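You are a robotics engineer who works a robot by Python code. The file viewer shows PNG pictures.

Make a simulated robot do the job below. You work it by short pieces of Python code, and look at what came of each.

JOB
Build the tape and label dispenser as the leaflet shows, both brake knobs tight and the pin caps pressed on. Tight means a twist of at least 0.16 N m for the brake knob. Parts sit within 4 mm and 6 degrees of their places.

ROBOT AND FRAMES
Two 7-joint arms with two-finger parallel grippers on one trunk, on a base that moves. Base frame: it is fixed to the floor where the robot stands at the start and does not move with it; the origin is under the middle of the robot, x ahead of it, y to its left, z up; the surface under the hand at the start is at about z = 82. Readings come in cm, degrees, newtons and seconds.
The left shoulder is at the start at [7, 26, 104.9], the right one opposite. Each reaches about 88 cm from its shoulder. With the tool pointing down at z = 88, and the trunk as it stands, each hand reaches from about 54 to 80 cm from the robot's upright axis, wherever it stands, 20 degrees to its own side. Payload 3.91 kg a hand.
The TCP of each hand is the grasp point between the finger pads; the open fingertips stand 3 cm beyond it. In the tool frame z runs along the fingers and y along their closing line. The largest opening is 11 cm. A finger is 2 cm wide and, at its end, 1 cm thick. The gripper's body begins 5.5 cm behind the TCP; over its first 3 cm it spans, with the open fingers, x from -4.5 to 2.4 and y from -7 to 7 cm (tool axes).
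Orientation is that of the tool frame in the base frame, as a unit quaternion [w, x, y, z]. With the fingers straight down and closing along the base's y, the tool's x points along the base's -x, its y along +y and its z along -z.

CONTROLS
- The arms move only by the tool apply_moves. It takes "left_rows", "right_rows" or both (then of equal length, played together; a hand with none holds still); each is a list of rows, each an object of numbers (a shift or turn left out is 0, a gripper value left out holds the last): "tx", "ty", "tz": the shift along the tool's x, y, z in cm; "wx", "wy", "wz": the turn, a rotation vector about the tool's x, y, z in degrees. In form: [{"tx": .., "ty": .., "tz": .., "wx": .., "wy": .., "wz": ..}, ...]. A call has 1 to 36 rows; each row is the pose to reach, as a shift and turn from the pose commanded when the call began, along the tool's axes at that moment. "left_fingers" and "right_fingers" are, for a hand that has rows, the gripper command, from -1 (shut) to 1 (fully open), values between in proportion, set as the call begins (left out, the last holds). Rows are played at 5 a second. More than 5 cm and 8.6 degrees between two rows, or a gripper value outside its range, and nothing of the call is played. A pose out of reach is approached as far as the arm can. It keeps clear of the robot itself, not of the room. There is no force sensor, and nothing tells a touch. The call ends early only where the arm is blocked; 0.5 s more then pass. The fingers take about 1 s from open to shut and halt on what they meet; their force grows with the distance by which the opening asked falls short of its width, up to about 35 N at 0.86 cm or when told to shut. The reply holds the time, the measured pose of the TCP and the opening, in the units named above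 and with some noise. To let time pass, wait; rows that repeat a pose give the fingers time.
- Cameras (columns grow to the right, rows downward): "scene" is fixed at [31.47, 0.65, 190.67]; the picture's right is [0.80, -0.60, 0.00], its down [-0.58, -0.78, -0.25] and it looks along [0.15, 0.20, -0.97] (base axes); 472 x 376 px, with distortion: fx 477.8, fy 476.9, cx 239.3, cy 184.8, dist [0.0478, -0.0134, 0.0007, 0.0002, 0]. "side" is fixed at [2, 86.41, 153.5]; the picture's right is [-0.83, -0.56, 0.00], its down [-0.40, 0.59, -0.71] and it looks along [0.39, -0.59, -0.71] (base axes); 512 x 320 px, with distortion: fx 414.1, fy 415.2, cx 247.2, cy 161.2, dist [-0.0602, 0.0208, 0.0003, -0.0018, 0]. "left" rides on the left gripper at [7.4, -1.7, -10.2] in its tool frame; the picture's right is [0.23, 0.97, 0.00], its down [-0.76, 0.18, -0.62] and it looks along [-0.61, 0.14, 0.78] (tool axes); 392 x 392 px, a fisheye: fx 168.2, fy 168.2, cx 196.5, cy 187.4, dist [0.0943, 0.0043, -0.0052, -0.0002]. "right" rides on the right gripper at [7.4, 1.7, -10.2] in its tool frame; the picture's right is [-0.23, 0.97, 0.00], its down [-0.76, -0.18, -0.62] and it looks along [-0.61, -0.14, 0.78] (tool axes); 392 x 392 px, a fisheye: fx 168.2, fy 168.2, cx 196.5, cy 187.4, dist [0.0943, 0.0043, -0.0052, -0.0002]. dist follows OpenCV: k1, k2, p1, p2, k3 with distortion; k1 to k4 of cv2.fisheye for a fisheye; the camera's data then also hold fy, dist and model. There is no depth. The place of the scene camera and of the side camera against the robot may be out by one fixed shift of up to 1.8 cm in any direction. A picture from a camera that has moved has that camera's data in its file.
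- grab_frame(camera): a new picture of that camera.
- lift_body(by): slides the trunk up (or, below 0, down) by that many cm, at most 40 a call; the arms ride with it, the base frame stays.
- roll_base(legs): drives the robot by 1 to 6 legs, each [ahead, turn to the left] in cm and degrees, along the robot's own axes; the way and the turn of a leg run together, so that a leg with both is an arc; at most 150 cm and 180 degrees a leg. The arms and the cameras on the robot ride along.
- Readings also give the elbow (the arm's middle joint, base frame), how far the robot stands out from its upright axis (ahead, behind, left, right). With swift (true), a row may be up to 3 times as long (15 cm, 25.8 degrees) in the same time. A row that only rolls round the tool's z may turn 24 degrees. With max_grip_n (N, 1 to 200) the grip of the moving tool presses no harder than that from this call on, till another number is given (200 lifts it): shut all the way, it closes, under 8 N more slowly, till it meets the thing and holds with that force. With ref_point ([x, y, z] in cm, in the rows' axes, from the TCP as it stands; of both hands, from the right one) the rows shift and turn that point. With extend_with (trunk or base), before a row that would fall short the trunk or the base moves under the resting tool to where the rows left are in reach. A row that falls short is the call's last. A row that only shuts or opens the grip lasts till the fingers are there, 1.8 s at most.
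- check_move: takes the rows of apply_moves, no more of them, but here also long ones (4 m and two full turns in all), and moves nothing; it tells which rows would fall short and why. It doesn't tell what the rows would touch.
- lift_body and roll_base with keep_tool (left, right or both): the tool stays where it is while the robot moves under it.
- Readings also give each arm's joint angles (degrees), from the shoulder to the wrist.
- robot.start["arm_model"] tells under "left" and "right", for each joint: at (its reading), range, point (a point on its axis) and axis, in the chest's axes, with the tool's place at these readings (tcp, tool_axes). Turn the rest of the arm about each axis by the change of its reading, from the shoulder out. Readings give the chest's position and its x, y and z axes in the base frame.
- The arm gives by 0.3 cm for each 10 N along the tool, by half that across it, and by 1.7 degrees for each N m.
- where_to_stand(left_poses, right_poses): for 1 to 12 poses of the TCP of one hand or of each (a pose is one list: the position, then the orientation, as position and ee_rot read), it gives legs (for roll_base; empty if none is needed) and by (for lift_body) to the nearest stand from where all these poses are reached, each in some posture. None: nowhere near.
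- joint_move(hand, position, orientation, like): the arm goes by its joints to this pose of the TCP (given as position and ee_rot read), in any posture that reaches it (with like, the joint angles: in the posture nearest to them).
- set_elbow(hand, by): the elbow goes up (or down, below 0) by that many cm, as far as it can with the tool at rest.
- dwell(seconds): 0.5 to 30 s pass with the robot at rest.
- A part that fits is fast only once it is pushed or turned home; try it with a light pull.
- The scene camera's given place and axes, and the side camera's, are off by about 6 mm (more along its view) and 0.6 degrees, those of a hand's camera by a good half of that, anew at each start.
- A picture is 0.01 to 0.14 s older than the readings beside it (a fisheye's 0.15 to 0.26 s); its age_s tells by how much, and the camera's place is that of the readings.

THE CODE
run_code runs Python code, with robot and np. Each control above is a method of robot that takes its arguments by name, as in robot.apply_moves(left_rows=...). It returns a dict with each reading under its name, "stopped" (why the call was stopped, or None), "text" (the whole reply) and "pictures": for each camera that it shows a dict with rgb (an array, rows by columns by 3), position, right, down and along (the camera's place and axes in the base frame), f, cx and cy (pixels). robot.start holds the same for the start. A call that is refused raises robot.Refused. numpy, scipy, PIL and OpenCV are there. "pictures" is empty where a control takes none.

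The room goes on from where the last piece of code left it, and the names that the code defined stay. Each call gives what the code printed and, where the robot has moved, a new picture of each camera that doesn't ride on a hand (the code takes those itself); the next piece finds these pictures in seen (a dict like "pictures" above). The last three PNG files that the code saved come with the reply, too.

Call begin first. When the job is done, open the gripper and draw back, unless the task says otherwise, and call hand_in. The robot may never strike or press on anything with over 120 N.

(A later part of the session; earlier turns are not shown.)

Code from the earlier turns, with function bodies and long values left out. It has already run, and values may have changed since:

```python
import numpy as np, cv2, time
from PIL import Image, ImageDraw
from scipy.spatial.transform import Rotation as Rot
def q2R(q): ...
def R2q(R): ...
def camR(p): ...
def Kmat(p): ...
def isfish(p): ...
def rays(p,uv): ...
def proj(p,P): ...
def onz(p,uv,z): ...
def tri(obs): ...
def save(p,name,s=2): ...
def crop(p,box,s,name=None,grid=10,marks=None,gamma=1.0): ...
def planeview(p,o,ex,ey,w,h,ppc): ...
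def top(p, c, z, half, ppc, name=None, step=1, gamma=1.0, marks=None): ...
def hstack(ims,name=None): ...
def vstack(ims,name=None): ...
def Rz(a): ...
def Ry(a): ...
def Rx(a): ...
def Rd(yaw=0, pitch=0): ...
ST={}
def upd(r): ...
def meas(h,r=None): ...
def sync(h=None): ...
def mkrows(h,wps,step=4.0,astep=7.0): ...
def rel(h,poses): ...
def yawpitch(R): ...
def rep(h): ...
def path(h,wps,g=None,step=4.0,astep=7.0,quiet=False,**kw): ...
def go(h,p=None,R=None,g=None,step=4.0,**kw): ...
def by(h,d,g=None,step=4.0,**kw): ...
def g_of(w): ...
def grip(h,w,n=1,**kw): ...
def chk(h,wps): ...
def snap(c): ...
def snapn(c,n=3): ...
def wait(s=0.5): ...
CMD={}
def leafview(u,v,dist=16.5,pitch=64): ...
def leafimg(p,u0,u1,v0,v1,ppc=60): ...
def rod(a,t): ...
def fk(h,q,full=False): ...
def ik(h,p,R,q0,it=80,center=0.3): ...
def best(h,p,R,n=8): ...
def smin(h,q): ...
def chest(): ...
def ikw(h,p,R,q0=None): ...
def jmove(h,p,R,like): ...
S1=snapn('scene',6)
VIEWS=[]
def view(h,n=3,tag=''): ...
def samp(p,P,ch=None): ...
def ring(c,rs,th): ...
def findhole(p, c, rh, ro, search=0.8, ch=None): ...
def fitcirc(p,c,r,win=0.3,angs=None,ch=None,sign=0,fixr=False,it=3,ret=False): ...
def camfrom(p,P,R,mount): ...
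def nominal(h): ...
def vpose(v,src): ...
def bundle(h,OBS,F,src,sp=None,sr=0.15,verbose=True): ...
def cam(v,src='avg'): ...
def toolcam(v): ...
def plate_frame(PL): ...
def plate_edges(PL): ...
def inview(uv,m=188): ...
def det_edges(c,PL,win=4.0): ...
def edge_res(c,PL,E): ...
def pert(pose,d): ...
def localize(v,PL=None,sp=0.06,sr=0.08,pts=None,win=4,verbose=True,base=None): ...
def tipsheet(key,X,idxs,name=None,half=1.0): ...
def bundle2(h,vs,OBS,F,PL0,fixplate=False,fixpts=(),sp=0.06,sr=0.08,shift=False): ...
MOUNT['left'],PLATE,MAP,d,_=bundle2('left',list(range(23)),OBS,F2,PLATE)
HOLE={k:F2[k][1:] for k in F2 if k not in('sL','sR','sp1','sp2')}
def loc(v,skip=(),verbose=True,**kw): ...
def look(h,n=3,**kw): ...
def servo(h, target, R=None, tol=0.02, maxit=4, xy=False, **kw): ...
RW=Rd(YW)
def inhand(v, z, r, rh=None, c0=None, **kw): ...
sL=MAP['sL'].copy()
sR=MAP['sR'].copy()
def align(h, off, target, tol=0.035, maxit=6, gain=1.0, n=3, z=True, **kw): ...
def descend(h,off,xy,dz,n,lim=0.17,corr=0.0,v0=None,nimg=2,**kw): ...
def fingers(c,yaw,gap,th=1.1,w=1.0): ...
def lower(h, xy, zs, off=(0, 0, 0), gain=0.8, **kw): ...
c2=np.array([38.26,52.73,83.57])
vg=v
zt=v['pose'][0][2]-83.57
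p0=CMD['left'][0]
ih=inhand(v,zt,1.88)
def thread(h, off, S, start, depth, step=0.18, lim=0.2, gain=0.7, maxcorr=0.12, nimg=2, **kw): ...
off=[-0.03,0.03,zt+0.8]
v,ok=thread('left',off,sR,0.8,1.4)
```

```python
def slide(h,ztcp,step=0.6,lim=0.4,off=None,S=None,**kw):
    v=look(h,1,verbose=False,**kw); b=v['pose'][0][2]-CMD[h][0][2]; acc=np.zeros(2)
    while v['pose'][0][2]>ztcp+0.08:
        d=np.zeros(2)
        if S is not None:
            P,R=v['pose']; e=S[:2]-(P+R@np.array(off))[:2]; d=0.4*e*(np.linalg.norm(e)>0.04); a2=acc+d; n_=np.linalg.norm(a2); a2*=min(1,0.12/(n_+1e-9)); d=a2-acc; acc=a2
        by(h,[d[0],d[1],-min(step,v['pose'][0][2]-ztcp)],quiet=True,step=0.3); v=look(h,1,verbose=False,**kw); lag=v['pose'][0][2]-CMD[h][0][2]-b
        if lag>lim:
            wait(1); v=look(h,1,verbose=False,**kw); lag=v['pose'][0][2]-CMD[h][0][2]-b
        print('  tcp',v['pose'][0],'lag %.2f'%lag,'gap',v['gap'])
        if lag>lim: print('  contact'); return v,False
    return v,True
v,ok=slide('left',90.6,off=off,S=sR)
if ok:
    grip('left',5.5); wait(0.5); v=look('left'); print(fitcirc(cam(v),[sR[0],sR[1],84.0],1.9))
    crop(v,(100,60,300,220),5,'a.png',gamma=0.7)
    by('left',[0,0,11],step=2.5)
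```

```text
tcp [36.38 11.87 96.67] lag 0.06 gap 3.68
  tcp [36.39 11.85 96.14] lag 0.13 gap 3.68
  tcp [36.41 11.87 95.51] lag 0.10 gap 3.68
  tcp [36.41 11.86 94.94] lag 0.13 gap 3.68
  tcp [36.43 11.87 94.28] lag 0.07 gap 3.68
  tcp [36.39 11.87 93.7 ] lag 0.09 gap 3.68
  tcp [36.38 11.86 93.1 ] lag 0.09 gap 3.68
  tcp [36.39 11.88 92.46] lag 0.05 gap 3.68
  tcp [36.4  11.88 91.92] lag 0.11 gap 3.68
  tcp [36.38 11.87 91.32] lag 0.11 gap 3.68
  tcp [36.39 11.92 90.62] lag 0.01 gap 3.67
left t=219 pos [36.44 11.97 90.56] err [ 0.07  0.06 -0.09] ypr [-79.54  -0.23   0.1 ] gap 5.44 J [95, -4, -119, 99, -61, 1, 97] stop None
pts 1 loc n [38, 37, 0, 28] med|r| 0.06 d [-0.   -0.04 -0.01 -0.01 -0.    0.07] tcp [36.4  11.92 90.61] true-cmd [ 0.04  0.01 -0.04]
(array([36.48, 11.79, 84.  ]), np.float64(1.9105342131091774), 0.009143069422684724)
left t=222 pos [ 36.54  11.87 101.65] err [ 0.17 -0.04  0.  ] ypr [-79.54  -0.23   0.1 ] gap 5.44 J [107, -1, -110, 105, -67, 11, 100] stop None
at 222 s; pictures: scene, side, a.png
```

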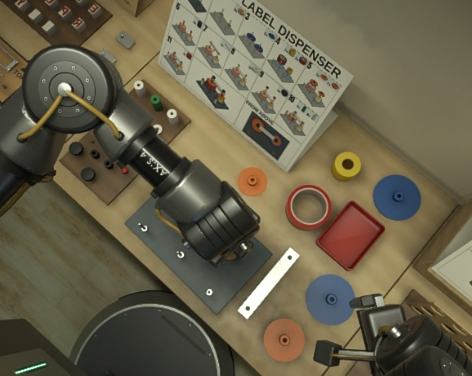

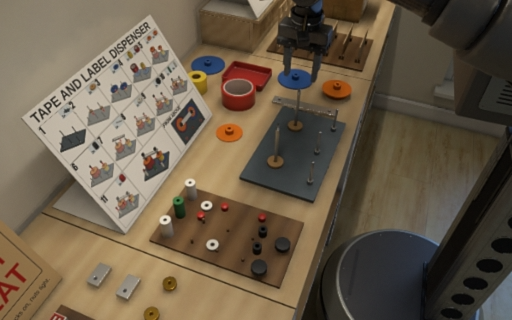

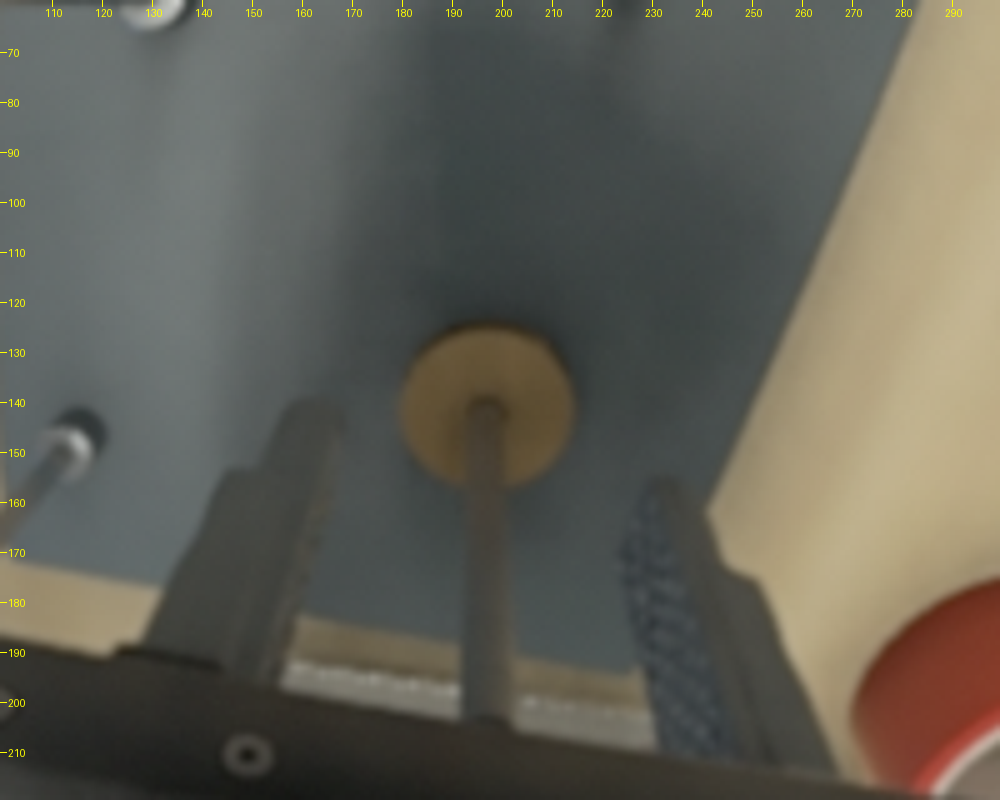

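```python
p=snap('right'); save(p,'r.png',2.5)
def ikat(h,p,R,bx,by_,hd,zc=126.8,q0=None):
    A=Rz(hd); q,e,m=ik(h,A.T@(np.array(p,float)-[bx,by_,zc]),A.T@R,q0 or [100,15,-110,95,-65,5,90],80,1.0); return q,e,m,smin(h,q)
for name,p_,st in [('blue1',[48.3,-9.7,86],(-6,0,-28,126.8)),('blue2',[73.5,-1,86],(3,0,-20,118)),('blue2',[73.5,-1,86],(6,0,-20,118)),('blue2',[73.5,-1,86],(6,0,-20,126.8)),('blue2',[73.5,-1,101],(6,0,-20,126.8)),('yellow',[69,11.5,89],(4,0,-10,126.8)),('red',[57,8.8,89],(-6,0,-10,126.8)),('obig',[34.5,-10.3,87],(-6,0,-35,126.8)),('bar',[39.5,1.5,85.2],(-6,0,-15,126.8)),('os',[50.15,22,86],(-6,0,15,126.8))]:
    q,e,m,s=ikat('left',p_,Rd(-80),*st); print(name,st,q.round(),round(e,2),round(m),round(s,2))
```

```text
blue1 (-6, 0, -28, 126.8) [  84.   20. -110.   89.  -68.   -6.  106.] 0.0 16 0.4
blue2 (3, 0, -20, 118) [  92.   12. -116.   49.  -72.   19.   69.] 0.0 12 0.19
blue2 (6, 0, -20, 118) [  94.   16. -115.   63.  -70.   14.   78.] 0.0 14 0.26
blue2 (6, 0, -20, 126.8) [  82.   14. -108.   51.  -69.    6.   69.] 0.0 15 0.21
blue2 (6, 0, -20, 126.8) [ 102.   16. -119.   67.  -71.   20.   81.] 0.0 13 0.27
yellow (4, 0, -10, 126.8) [  87.   18. -111.   64.  -69.    7.   67.] 0.0 15 0.28
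red (-6, 0, -10, 126.8) [  87.   17. -111.   69.  -69.    5.   73.] 0.0 15 0.3
obig (-6, 0, -35, 126.8) [  85.   20. -115.  119.  -69.  -16.  142.] 0.0 15 0.41
bar (-6, 0, -15, 126.8) [  83.   18. -113.  106.  -68.  -13.  113.] 0.0 16 0.44
os (-6, 0, 15, 126.8) [  82.   -1. -110.   53.  -70.    5.   52.] 0.0 14 0.23
at 222 s; pictures: r.png
```

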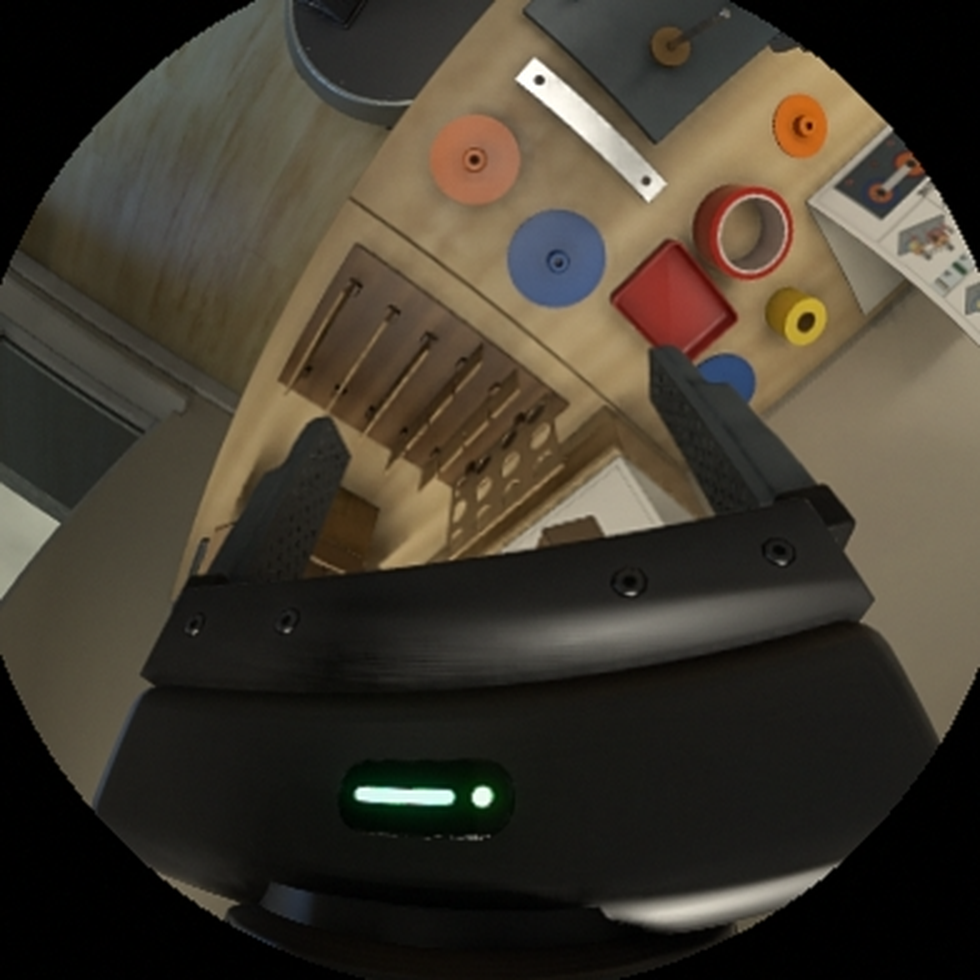

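```python
def basepose():
    c,A=chest(); return c[:2].copy(),np.degrees(np.arctan2(A[1,0],A[0,0]))
def roll(legs):
    c0,a0=basepose(); t0=ST['r']['clock']; r=upd(robot.roll_base(legs=[[float(a),float(b)] for a,b in legs]))
    if r['stopped']: print('STOPPED',r['text'])
    t1=r['clock']; r2=wait(0.8); c1,a1=basepose(); Q=Rz(a1-a0)
    for h in CMD:
        p,R=CMD[h]; CMD[h]=(Q@(p-np.r_[c0,0])+np.r_[c1,0],Q@R)
    print('base',c1,round(a1,2),r2['robot x, y, heading'],'took %.1f'%(t1-t0)); rep('left')
    if r['stopped']: raise RuntimeError('base stopped')
def face(hd): roll([[0,hd-basepose()[1]]])
go('left',[36,22,106],RW)
face(-28)
print(CMD['left'][0],yawpitch(CMD['left'][1]))
go('left',[44,-3,102],Rd(-100)); wait(1); v=look('left',sp=0.3,sr=0.15,win=7); i0=len(VIEWS)-1
save(v,'a.png',2.5)
```

```text
left t=224 pos [ 36.15  22.09 106.23] err [0.15 0.09 0.23] ypr [-79.54  -0.23   0.1 ] gap 5.44 J [113, 14, -111, 112, -68, 15, 93] stop None
base [-6.16 -0.03] -28.48 [-6.22, -0.11, -28.4] took 2.6
left t=227 pos [ 39.8  -12.87 106.28] err [0.32 0.15 0.28] ypr [-123.28    0.      0.  ] gap 5.44 J [113, 14, -111, 113, -68, 15, 92] stop None
[ 39.48 -13.02 106.  ] [-123.02    0.      0.  ]
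left t=228 pos [ 44.19  -2.78 101.95] err [ 0.19  0.22 -0.05] ypr [-100.55    0.      0.  ] gap 5.44 J [110, 31, -116, 120, -68, 7, 105] stop None
pts 0 loc n [14, 19, 0, 35] med|r| 0.05 d [-0.03  0.1  -0.07  0.01 -0.   -0.06] tcp [ 44.14  -2.72 101.91] true-cmd [ 0.14  0.28 -0.09]
at 230 s; pictures: scene, side, a.png
```

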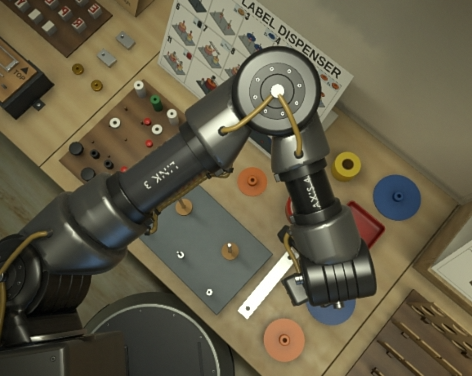

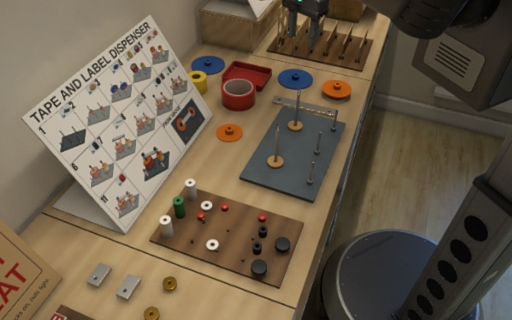

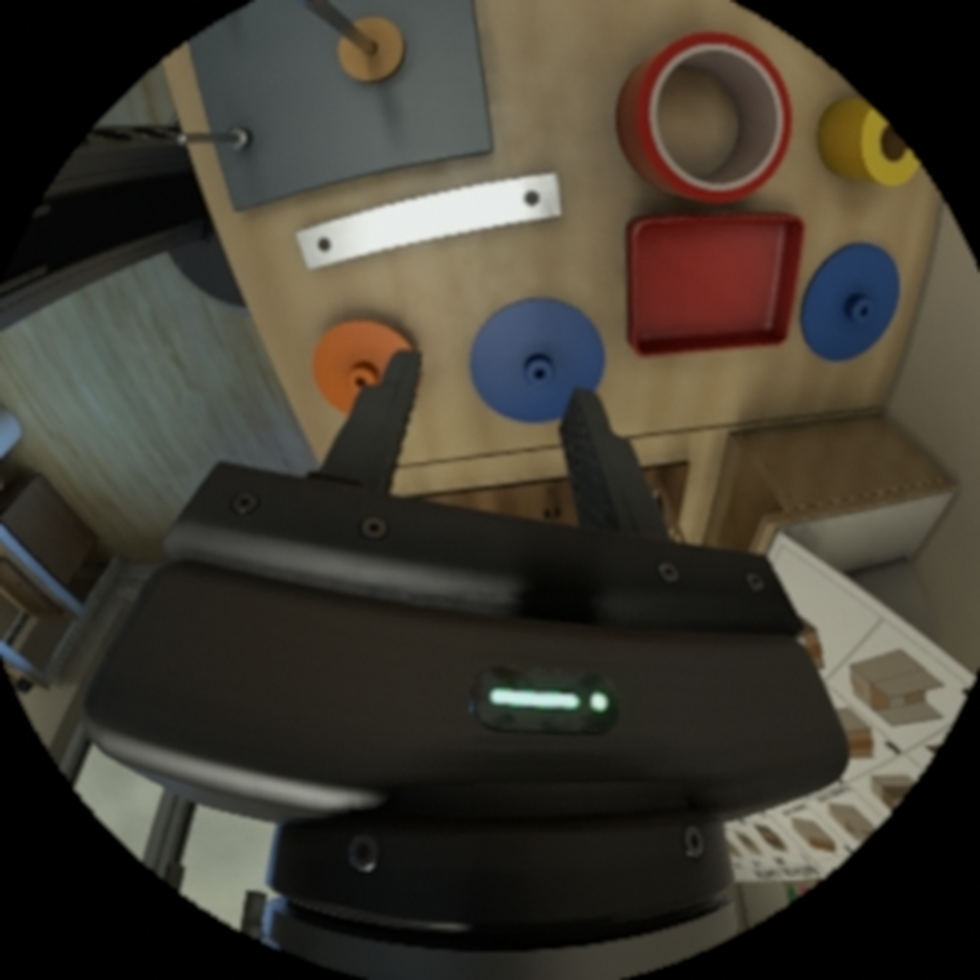

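```python
wp=[([48.3,-9,94],Rd(-100)),([47,-8,93],Rd(-40)),([48,-8,93],Rd(-165)),([40,-9,94],Rd(-130)),([43,0,100],Rd(-175)),([50,0,100],Rd(-60))]
for p_,R in wp:
    q,e,mg=ikw('left',p_,R); print(p_,q.round(),round(e,2),round(mg))
for p_,R in wp:
    go('left',p_,R,step=3); wait(0.5); look('left')
ims=[Image.fromarray(v['rgb'][:230].astype(np.uint8)) for v in VIEWS[i0:]]
vstack([hstack(ims[i:i+4]) for i in range(0,7,4)],'a.png'); print(i0,len(VIEWS))
vstack([hstack([top(cam(VIEWS[i]),(48.3,-9.5),83.7,2.5,70,gamma=0.6) for i in range(i0+1,i0+5)]),hstack([top(cam(VIEWS[i]),(34.5,-10),84.7,2.5,70,gamma=0.6) for i in range(i0+1,i0+5)])],'b.png')
```

```text
[48.3, -9, 94] [  96.   23. -114.   98.  -68.    2.   94.] 0.0 16
[47, -8, 93] [  92.   25. -110.  101.  -71.   -1.  155.] 0.0 13
[48, -8, 93] [  95.   24. -114.  100.  -68.    1.   29.] 0.0 16
[40, -9, 94] [  97.   19. -115.  114.  -67.   -3.   81.] 0.0 17
[43, 0, 100] [ 107.   34. -116.  125.  -69.    2.   32.] 0.0 15
[50, 0, 100] [ 105.   37. -115.  111.  -71.    6.  131.] 0.0 13
left t=231 pos [48.59 -8.99 94.24] err [0.29 0.01 0.24] ypr [-100.55   -0.15   -0.18] gap 5.44 J [99, 21, -120, 99, -63, 5, 94] stop None
pts 0 loc n [0, 0, 0, 0] med|r| -1.00 d [0. 0. 0. 0. 0. 0.] tcp [48.52 -8.94 94.22] true-cmd [0.22 0.06 0.22]
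left t=234 pos [47.43 -7.98 93.3 ] err [0.43 0.02 0.3 ] ypr [-40.39   0.11   0.04] gap 5.44 J [95, 24, -112, 102, -69, 0, 155] stop None
pts 0 loc n [9, 0, 0, 11] med|r| 0.03 d [ 0.02  0.09  0.05  0.05  0.   -0.03] tcp [47.32 -7.87 93.16] true-cmd [0.32 0.13 0.16]
left t=239 pos [48.35 -8.01 93.08] err [ 0.35 -0.01  0.08] ypr [-165.52   -0.03   -0.23] gap 5.44 J [102, 21, -126, 101, -57, 5, 32] stop None
pts 0 loc n [23, 35, 0, 29] med|r| 0.06 d [ 0.02  0.07  0.08  0.06  0.06 -0.04] tcp [48.25 -7.85 93.15] true-cmd [0.25 0.15 0.15]
left t=242 pos [40.29 -8.92 94.24] err [0.29 0.08 0.24] ypr [-130.2    -0.16    0.2 ] gap 5.44 J [100, 18, -119, 114, -63, -2, 82] stop None
pts 0 loc n [0, 14, 0, 24] med|r| 0.05 d [ 0.03  0.1  -0.    0.03 -0.01 -0.06] tcp [40.24 -8.82 94.19] true-cmd [0.24 0.18 0.19]
left t=245 pos [ 43.62   0.06 100.17] err [0.62 0.06 0.17] ypr [-175.07    0.11   -0.  ] gap 5.44 J [112, 33, -123, 125, -62, 4, 31] stop None
pts 0 loc n [64, 52, 39, 12] med|r| 0.07 d [ 0.11 -0.01  0.1  -0.07  0.06 -0.1 ] tcp [ 43.51   0.11 100.22] true-cmd [0.51 0.11 0.22]
left t=250 pos [ 50.31  -0.12 100.24] err [ 0.31 -0.12  0.24] ypr [-60.26   0.1    0.06] gap 5.44 J [108, 36, -119, 111, -68, 8, 131] stop None
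pts 0 loc n [17, 0, 0, 26] med|r| 0.05 d [-0.01  0.05  0.    0.02  0.   -0.05] tcp [ 50.2    0.08 100.17] true-cmd [0.2  0.08 0.17]
114 121
at 251 s; pictures: scene, side, a.png, b.png
```

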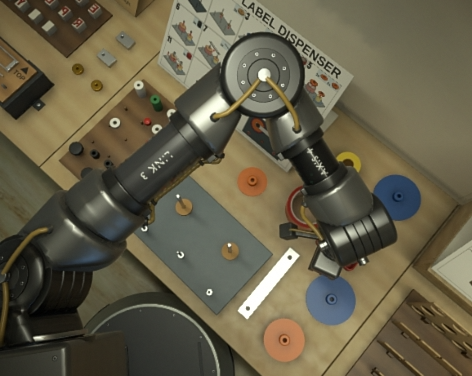

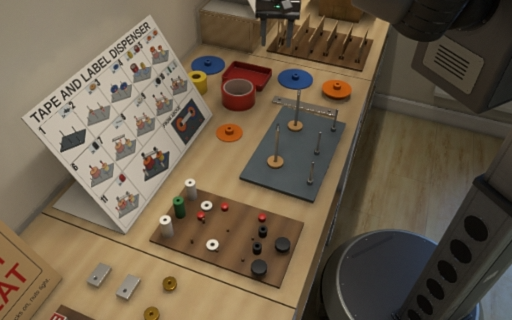

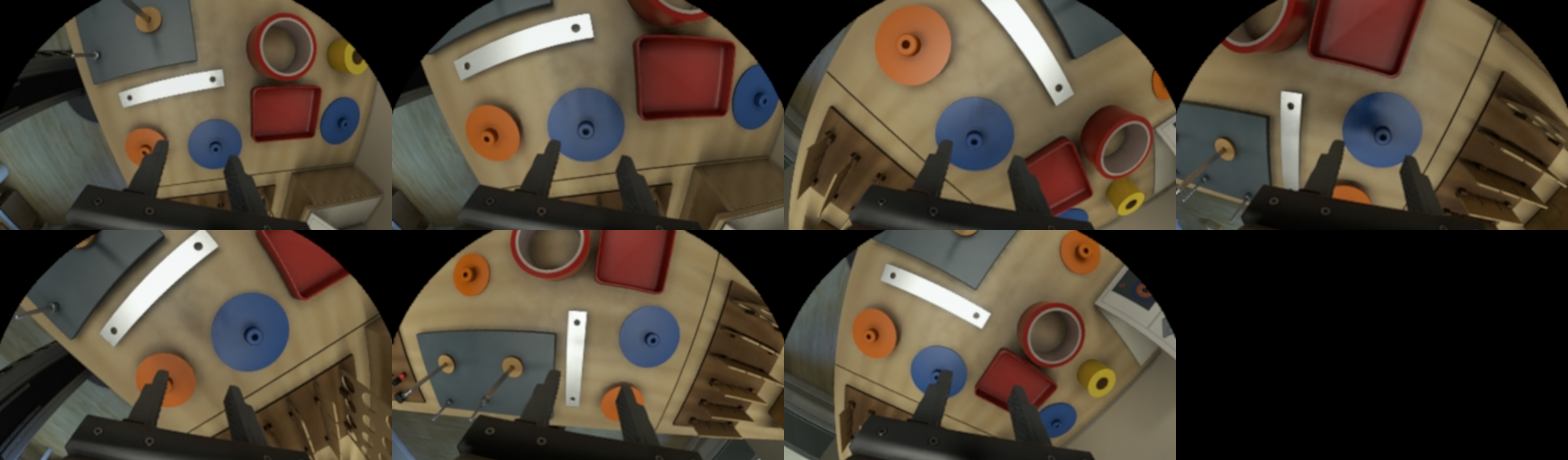

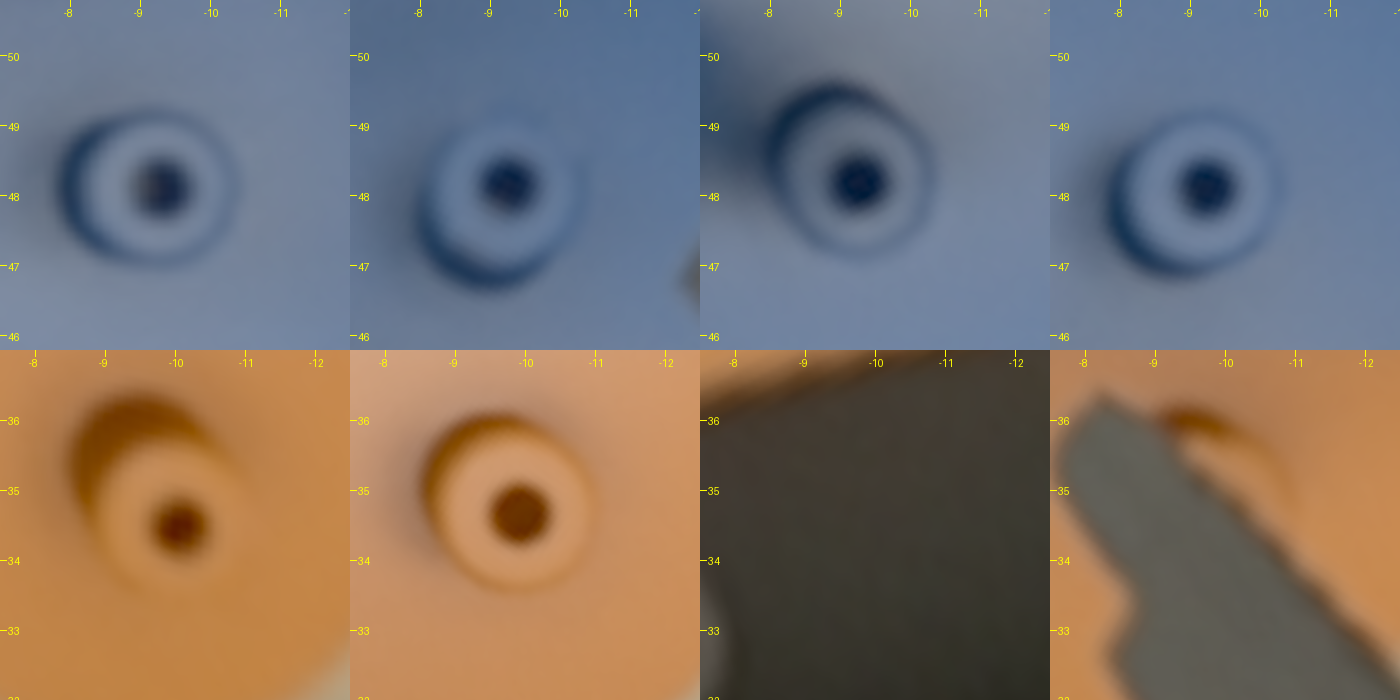

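```python
_vp=vpose
def vpose(v,src):
    if src=='avg' and not v.get('usecmd'):
        L=[_vp(v,s) for s in('meas','cam','fk')]; return np.mean([l[0] for l in L],0),Rot.from_matrix([l[1] for l in L]).mean().as_matrix()
    if src=='avg':
        L=[_vp(v,s) for s in('cmd','meas','cam','fk')]; return np.mean([l[0] for l in L],0),Rot.from_matrix([l[1] for l in L]).mean().as_matrix()
    return _vp(v,src)
def rebias(h,v): CMD[h]=(v['pose'][0].copy(),v['pose'][1].copy())
for i in range(i0,i0+7): loc(VIEWS[i],verbose=False)
def trihole(X,rh,ro,idx,search=0.6,thr=0.9,ch=None):
    for it in range(2):
        ob=[]
        for i in idx:
            c=cam(VIEWS[i])
            if not inview(proj(c,X),180)[0]: continue
            x,sc=findhole(c,X,rh,ro,search,ch=ch)
            if sc>thr: ob.append((c,proj(c,x)[0]))
        if len(ob)<2: print('few',len(ob)); return X
        X,res=tri(ob)
    print(X,res); return X
def tricirc(X,r,idx,**kw):
    for it in range(2):
        ob=[];rr=[]
        for i in idx:
            c=cam(VIEWS[i])
            if not inview(proj(c,X),170)[0]: continue
            x,r_,e=fitcirc(c,X,r,**kw)
            if e<0.04: ob.append((c,proj(c,x)[0])); rr.append(r_)
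        if len(ob)<2: print('few',len(ob)); return X
        X,res=tri(ob)
    print(X,res,np.round(rr,2)); return X
I=range(i0,i0+7)
MAP['b1']=trihole(np.array([48.1,-9.3,83.7]),.43,.85,I)
MAP['ob']=trihole(np.array([34.7,-9.9,85]),.43,.85,I)
MAP['h1']=trihole(np.array([46.3,3.1,82.5]),.47,1.0,I,0.9)
MAP['h2']=trihole(np.array([32.3,0.2,82.5]),.47,1.0,I,0.9)
print(np.linalg.norm(MAP['h1']-MAP['h2']),np.linalg.norm(sL-sR))
tricirc(np.r_[MAP['b1'][:2],82.4],5.35,I,win=0.4); tricirc(np.r_[MAP['ob'][:2],83.7],4.25,I,win=0.4)
rebias('left',VIEWS[-1])
top(cam(VIEWS[i0+6]),(62,8),87,(13,10),40,'a.png',gamma=0.7)
```

```text
[48.16 -9.32 83.64] [0.077, 0.034, 0.027, 0.052, 0.024, 0.08]
[34.77 -9.83 85.18] [0.031, 0.031, 0.035]
[46.42  3.08 82.69] [0.034, 0.046, 0.049, 0.021, 0.037, 0.052, 0.048]
[32.3  -0.23 82.56] [0.033, 0.041, 0.042, 0.036, 0.025]
14.503921595390633 14.36074249314199
[48.14 -9.32 82.1 ] [0.104, 0.044, 0.041, 0.006, 0.048, 0.081, 0.06] [5.42 5.45 5.44 5.45 5.45 5.46 5.44]
[34.77 -9.83 83.74] [0.043, 0.037, 0.026, 0.016, 0.059, 0.02] [4.29 4.29 4.31 4.29 4.31 4.29]
at 251 s; pictures: a.png
```

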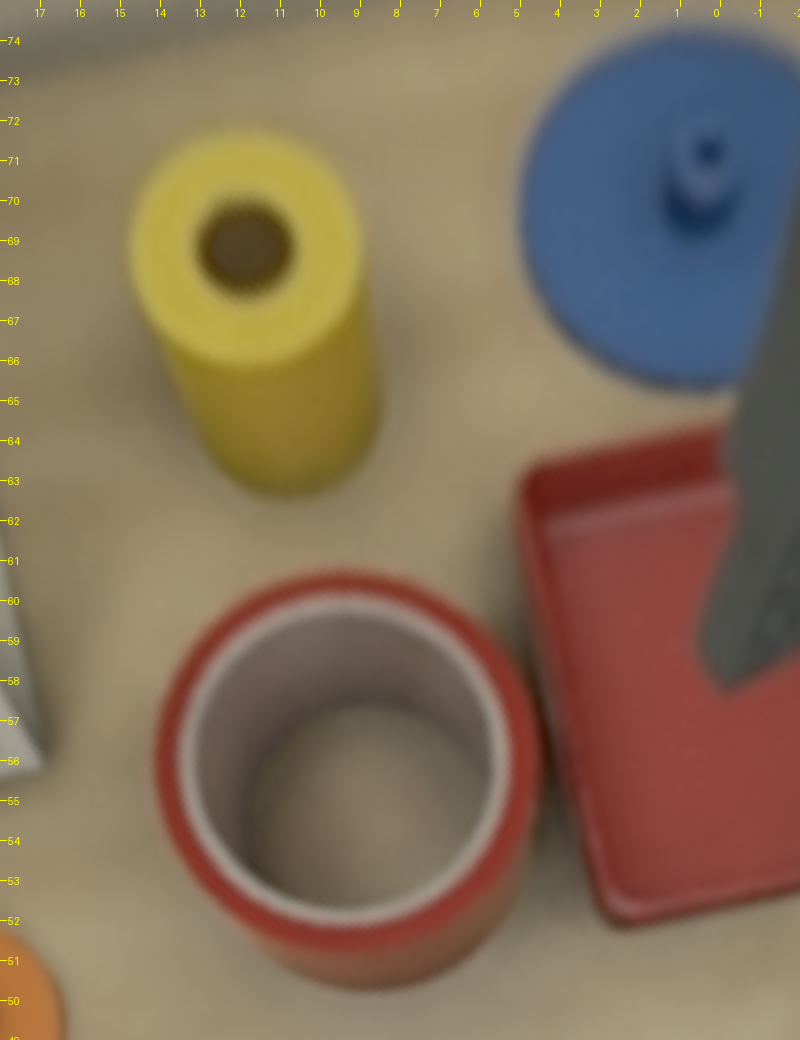

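```python
HOLE['b1']=(.43,.85); HOLE['ob']=(.43,.85); HOLE['h1']=(.47,1.0); HOLE['h2']=(.47,1.0)
b1=MAP['b1'].copy(); RB=Rd(-100)
path('left',[([b1[0],b1[1],96],RB),([b1[0],b1[1],89],RB,2)],g=g_of(3.4)); wait(0.7)
v=lower('left',b1,[87.2,86.3,85.8])
def touch(h,n=8,dz=0.12,lim=0.17,**kw):
    v=look(h,2,verbose=False,**kw); zs=[v['pose'][0][2]]; bs=[zs[0]-CMD[h][0][2]]
    for k in range(n):
        by(h,[0,0,-dz],quiet=True); v=look(h,2,verbose=False,**kw); z=v['pose'][0][2]; b=z-CMD[h][0][2]; zs.append(z)
        print('  z %.2f cmd %.2f lag %.2f'%(z,CMD[h][0][2],b-bs[0]),'n',v['npts'],len(v['E']),'gap',v['gap']); bs.append(b)
        if b-bs[0]>lim and len(zs)>2 and zs[-3]-z<dz*0.8: return v,True
    return v,False
v,ok=touch('left')
crop(v,(110,70,290,220),6,'a.png',gamma=0.7)
```

```text
left t=253 pos [48.24 -9.38 89.06] err [ 0.08 -0.06  0.06] ypr [-99.82   0.     0.  ] gap 3.58 J [95, 19, -124, 95, -58, 2, 94] stop None
  z 87.04 (want 87.20) exy [ 0.07 -0.01] true-cmd [-0.01 -0.04 -0.13] ypr [-99.8   -0.03   0.28] n 1 0
  z 86.38 (want 86.30) exy [-0.13 -0.03] true-cmd [ 0.14 -0.01 -0.05] ypr [-100.01    0.01    0.26] n 1 0
  z 85.73 (want 85.80) exy [-0.08 -0.02] true-cmd [ 0.19  0.   -0.12] ypr [-99.93  -0.06   0.15] n 1 0
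  z 85.71 cmd 85.73 lag 0.10 n 1 0 gap 3.88
  z 85.51 cmd 85.61 lag 0.02 n 1 0 gap 3.57
  z 85.40 cmd 85.49 lag 0.03 n 1 0 gap 3.49
  z 85.35 cmd 85.37 lag 0.11 n 1 0 gap 3.82
  z 85.36 cmd 85.25 lag 0.23 n 1 0 gap 3.85
at 268 s; pictures: scene, side, a.png
```

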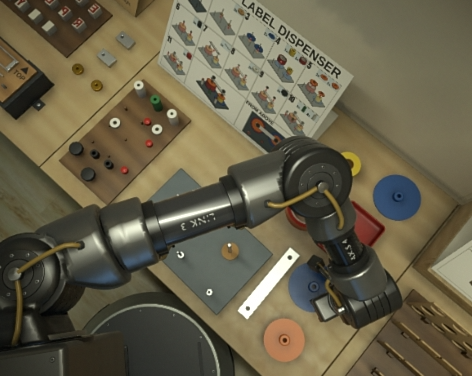

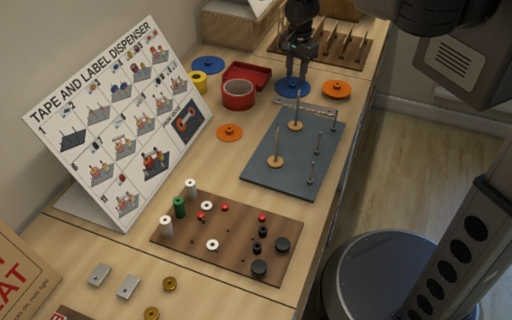

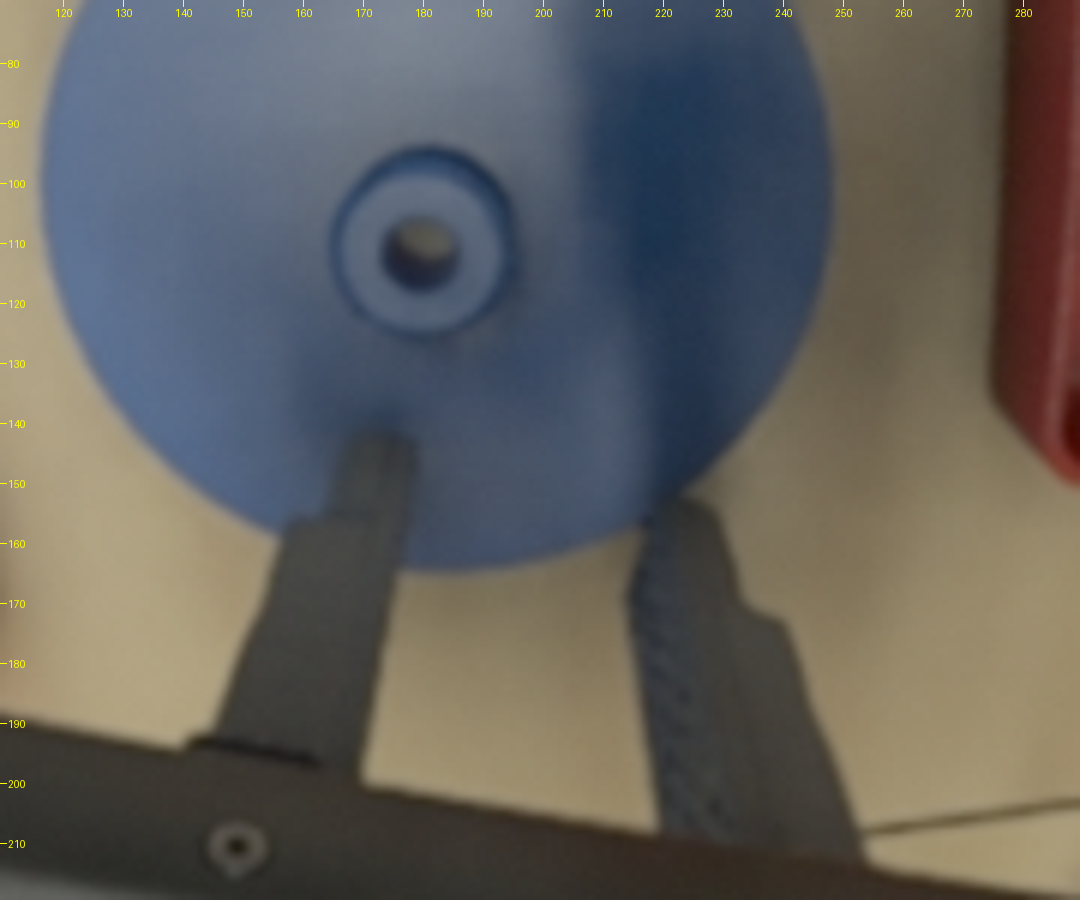

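```python
N=len(VIEWS)
for i in range(N-10,N): print(i,VIEWS[i]['clock'],VIEWS[i]['pose'][0],VIEWS[i]['gap'],VIEWS[i]['npts'])
ims=[crop(VIEWS[i],(100,40,300,220),2,gamma=0.7,grid=0) for i in range(N-10,N)]
vstack([hstack(ims[i:i+4]) for i in range(0,10,4)],'a.png')
by('left',[0,0,3],step=0.5); print(ST['r']['text'])
for k in range(4): r=wait(0.5); print(r['left_finger_gap'])
```

```text
121 254.5 [48.24 -9.38 89.03] 3.58 1
122 257.2 [48.09 -9.31 87.04] 3.87 1
123 259.4 [48.29 -9.29 86.38] 3.56 1
124 261.4 [48.24 -9.31 85.73] 3.6 1
125 262.0 [48.24 -9.31 85.73] 3.88 1
126 263.0 [48.28 -9.33 85.71] 3.88 1
127 264.4 [48.23 -9.33 85.51] 3.57 1
128 265.7 [48.16 -9.31 85.4 ] 3.49 1
129 266.9 [48.14 -9.36 85.35] 3.82 1
130 267.8 [48.12 -9.32 85.36] 3.85 1
left t=270 pos [48.3  -9.32 88.14] err [ 0.25 -0.01 -0.11] ypr [-99.82  -0.09   0.07] gap 3.45 J [93, 19, -124, 94, -58, 1, 93] stop None
clock: 270.1
left_position: [48.3, -9.32, 88.14]
left_ee_rot: [0.0, 0.765, 0.644, 0.001]
left_finger_gap: 3.45
left_joint angles: [93.0, 18.6, -123.5, 93.6, -57.5, 0.9, 93.0]
left_elbow: [49.21, 10.39, 127.26]
right_position: [19.75, -43.73, 119.86]
right_ee_rot: [-0.002, 0.563, 0.827, 0.0]
right_finger_gap: 11.01
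right_joint angles: [138.9, 35.9, -120.6, 122.3, -70.0, 32.9, -148.4]
right_elbow: [-2.12, -54.39, 150.48]
left joints allow a turn about the tool's z of: [270.0, -80.0]
trunk travel left (down, up): [-77.9, 16.1]
robot x, y, heading: [-6.22, -0.11, -28.4]
stands out: [58.4, 28.4, 43.4, 53.8]
chest position: [-5.99, -0.04, 127.26]
chest axes: [[0.879, -0.4769, -0.0002], [0.4769, 0.879, 0.0], [0.0002, -0.0001, 1.0]]
3.45
3.45
3.45
3.45
at 272 s; pictures: scene, side, a.png
```

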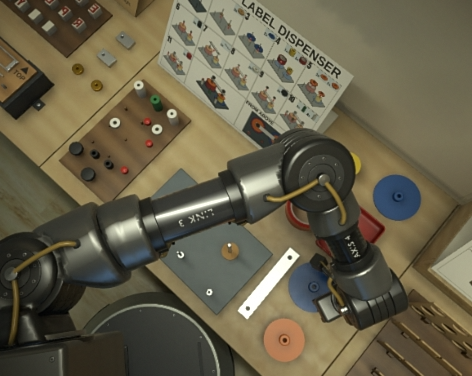

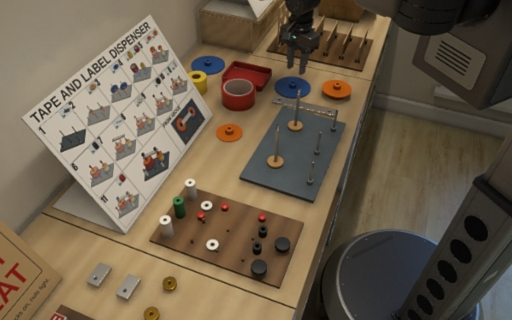

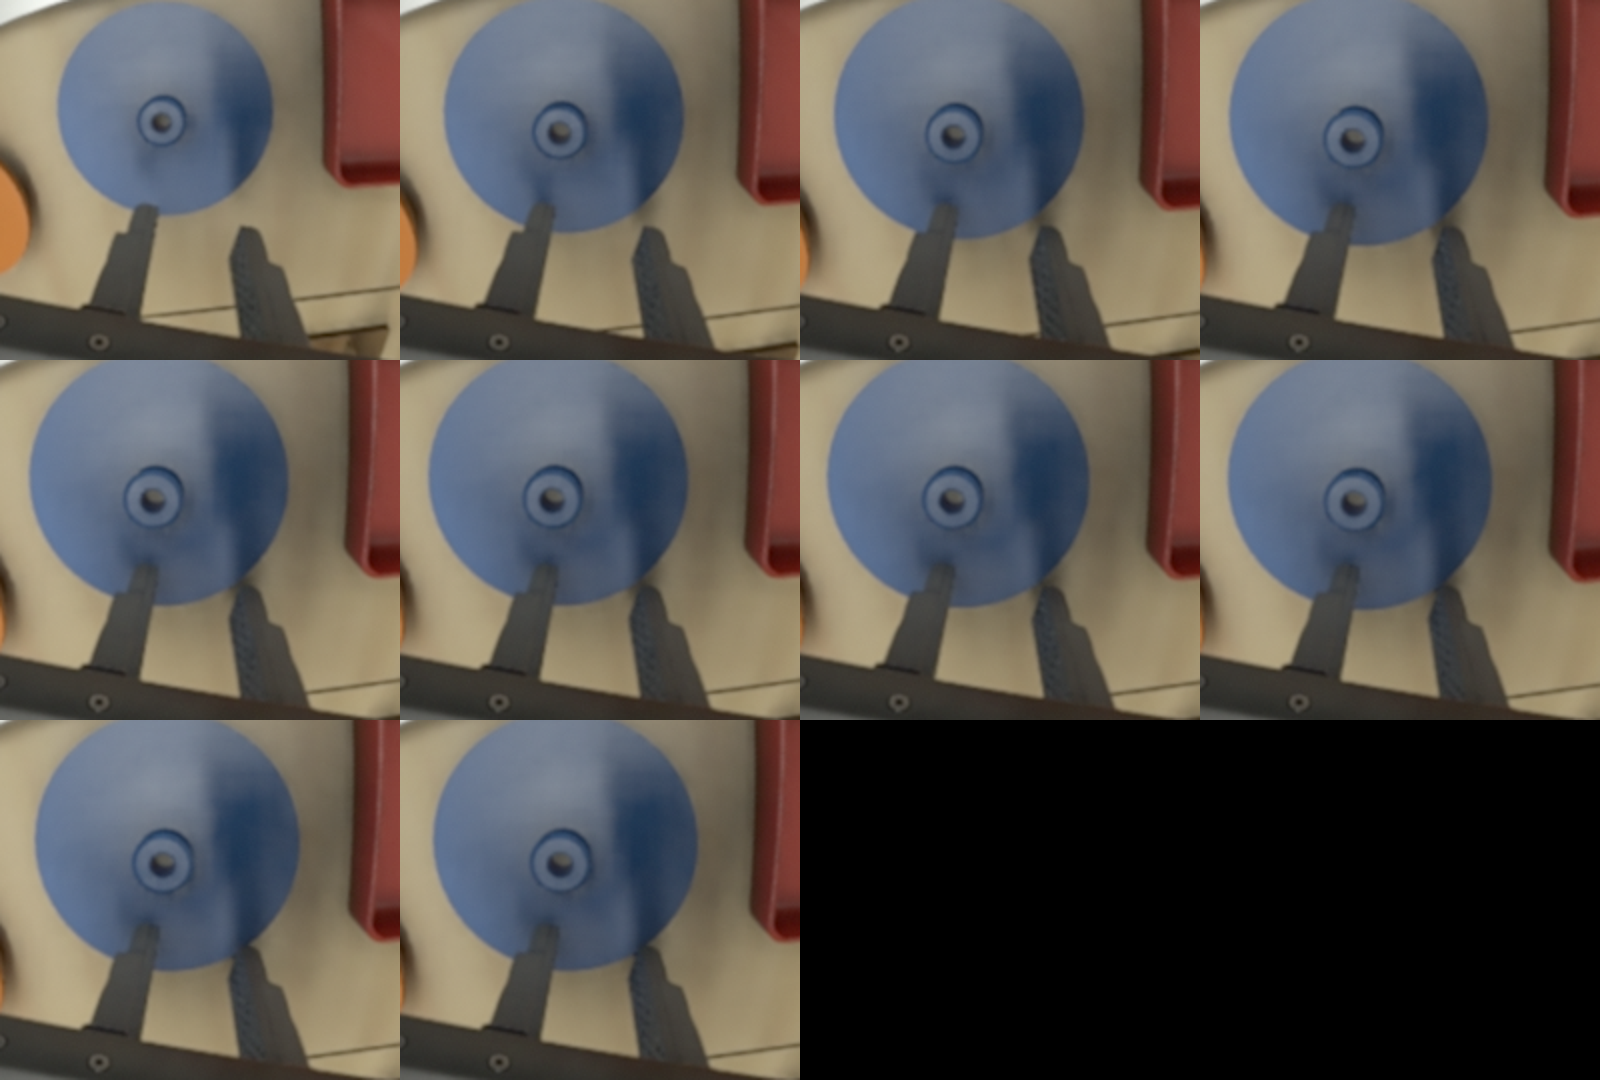

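```python
del HOLE['b1']
go('left',[47.5,-6,91],RB,g=g_of(3.6),max_grip_n=200); wait(1)
v=look('left'); c=cam(v)
x,r_,e=fitcirc(c,[47.5,-4.5,82.35],5.4,win=1.2,it=5); print(x,r_,e)
xh,sc=findhole(c,[x[0],x[1],83.64],.43,.85,.5); print(xh,sc)
top(c,(46,-3),82.35,(10,10),40,'a.png',gamma=0.7,marks=[(x[0],x[1],r_)])
S=snapn('scene',2); save(np.clip(np.abs(S['rgb']-S1['rgb'])*3,0,255),'d.png',2)
```

```text
left t=273 pos [47.7  -6.16 90.98] err [ 0.2  -0.16 -0.02] ypr [-99.82  -0.18   0.15] gap 3.64 J [96, 24, -123, 102, -60, 0, 95] stop None
pts 3 loc n [1, 0, 0, 28] med|r| 0.09 d [-0.09  0.04 -0.06  0.01  0.02 -0.01] tcp [47.7  -6.16 91.04] true-cmd [ 0.2  -0.16  0.04]
[46.7  -5.01 82.35] 5.373678188062414 0.007186682766142649
[46.68 -5.08 83.64] 0.9834772944450378
at 275 s; pictures: scene, side, a.png, d.png
```

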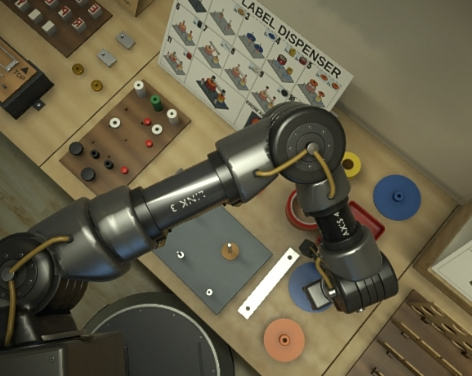

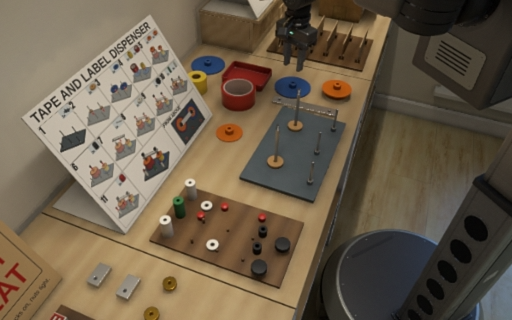

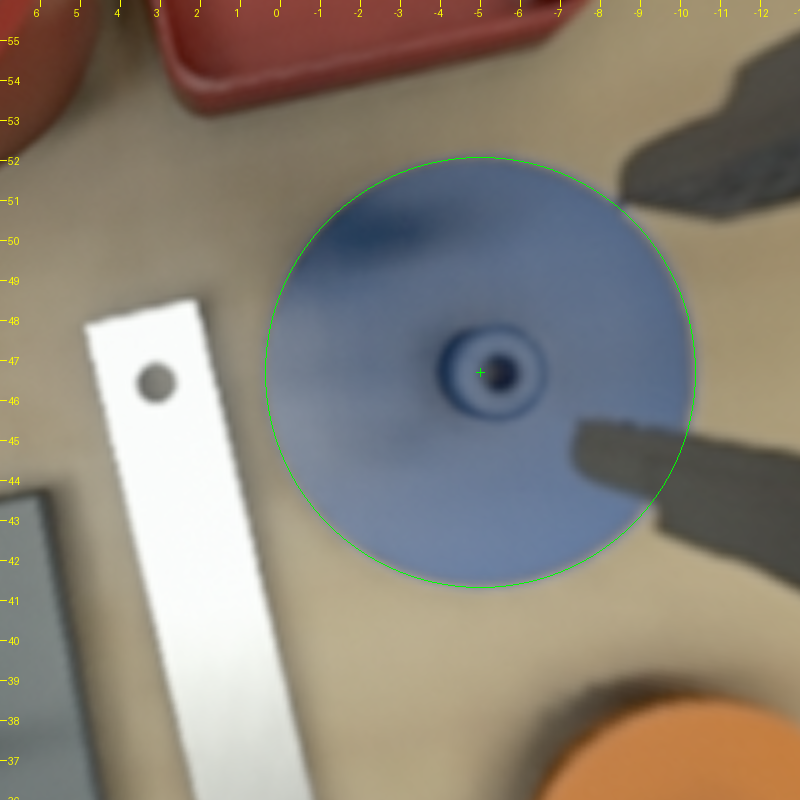

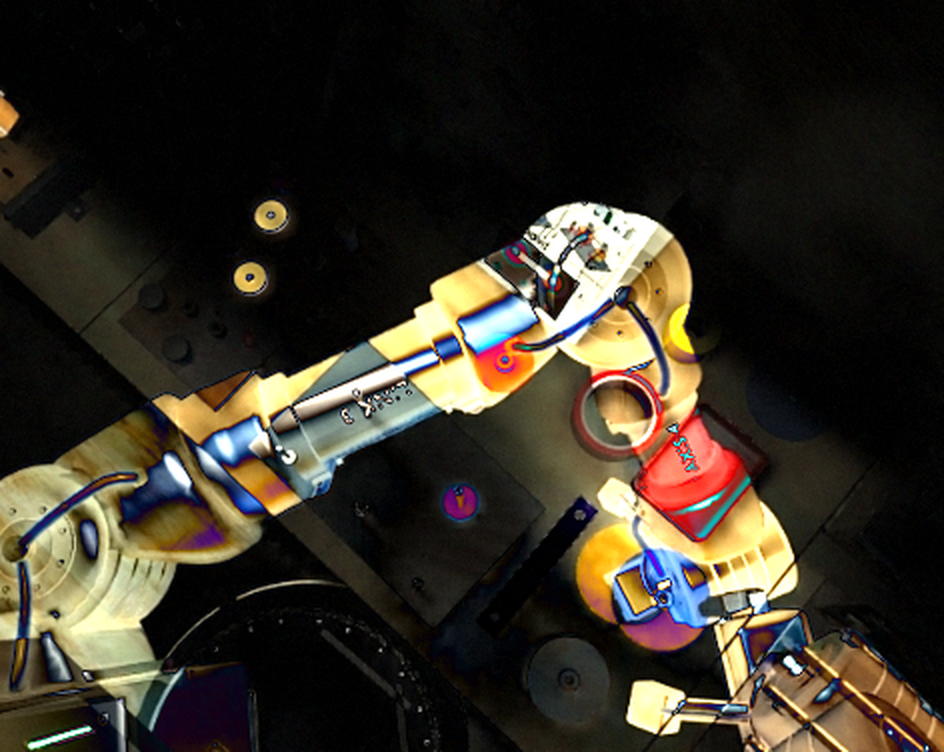

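```python
def lower2(h,X,zs,find,gain=0.8,off=(0,0),**kw):
    # tracks the object itself: find(c,X)->(X,ok)
    X=np.array(X,float); v=look(h,2,verbose=False,**kw)
    for z in list(zs)+[None]:
        c=cam(v); Xn,ok=find(c,X); P,R=v['pose']; Q=P+R@np.array([off[0],off[1],P[2]-X[2]]); e=Xn[:2]-Q[:2]
        print('  z %.2f obj'%P[2],Xn,ok,'exy',e,'ypr',yawpitch(R),'gap',v['gap'],'n',v['npts'],len(v['E']))
        if not ok or np.linalg.norm(Xn[:2]-X[:2])>0.45: crop(v,(80,40,320,220),4,'a.png',gamma=0.7); raise RuntimeError('object not where expected')
        if z is None: break
        by(h,[gain*e[0],gain*e[1],z-P[2]],quiet=True,step=0.7); wait(0.5); v=look(h,2,verbose=False,**kw)
    return v,Xn
def fhole(rh,ro,thr=0.7):
    def f(c,X):
        x,sc=findhole(c,X,rh,ro,0.5); return x,sc>thr
    return f
def fcirc(r,**kw):
    def f(c,X):
        x,r_,e=fitcirc(c,X,r,**kw); return x,(e<0.05 and abs(r_-r)<0.15)
    return f
b1=np.array([46.7,-5.01,83.75])
go('left',[b1[0]-0.2,b1[1]+0.1,89],step=1.5); wait(0.5)
v,X=lower2('left',b1,[87.3,86.2,85.55],fhole(.43,.85))
grip('left',0,max_grip_n=20); v=look('left'); vg=v; zg=v['pose'][0][2]
zt=zg-83.75; zd=zg-82.35
def blue_in(v): return findhole(toolcam(v),[0,0,zt],.43,.85,0.4), inhand(v,zd,5.37)
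print(zg,blue_in(v))
by('left',[0,0,4],step=0.7); v=look('left'); print(blue_in(v))
hstack([crop(vg,(110,70,290,220),4,gamma=0.7),crop(v,(110,70,290,220),4,gamma=0.7)],'a.png')
```

```text
left t=276 pos [46.91 -4.87 89.03] err [0.41 0.04 0.03] ypr [-99.82  -0.18   0.15] gap 3.64 J [94, 25, -123, 104, -58, -4, 95] stop None
  z 89.06 obj [46.68 -5.04 83.75] True exy [-0.11 -0.16] ypr [-99.83  -0.04   0.01] gap 3.64 n 2 33
  z 87.23 obj [46.66 -5.04 83.75] True exy [0.06 0.06] ypr [-99.87  -0.04   0.04] gap 3.64 n 2 23
  z 86.16 obj [46.67 -5.02 83.75] True exy [0.09 0.02] ypr [-99.89  -0.11   0.05] gap 3.64 n 1 19
  z 85.59 obj [46.7  -5.05 83.75] True exy [-0.02 -0.08] ypr [-99.88  -0.08   0.05] gap 3.64 n 1 17
left t=284 pos [46.74 -4.96 85.68] err [0.21 0.01 0.07] ypr [-99.9   -0.09   0.07] gap 2.07 J [90, 24, -125, 100, -56, -5, 93] stop None
pts 1 loc n [1, 0, 0, 15] med|r| 0.16 d [-0.05  0.01 -0.04 -0.01 -0.02  0.  ] tcp [46.72 -4.95 85.67] true-cmd [0.19 0.02 0.06]
85.66615943714024 ((array([-0.11, -0.  ,  1.92]), 0.9675846695899963), (array([-0.07,  0.01,  3.32]), np.float64(5.390754481436187), 0.01212499957065205))
left t=286 pos [46.67 -5.08 89.59] err [ 0.14 -0.11 -0.02] ypr [-99.9   -0.09   0.07] gap 2.07 J [95, 25, -123, 104, -59, -3, 96] stop None
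pts 2 loc n [2, 0, 0, 33] med|r| 0.07 d [-0.08  0.06 -0.03  0.    0.01 -0.02] tcp [46.6  -4.99 89.6 ] true-cmd [ 0.07 -0.01 -0.01]
((array([-0.12, -0.02,  1.92]), 0.9706528186798096), (array([-0.08,  0.01,  3.32]), np.float64(5.385922453098645), 0.008043870338444226))
at 287 s; pictures: scene, side, a.png
```

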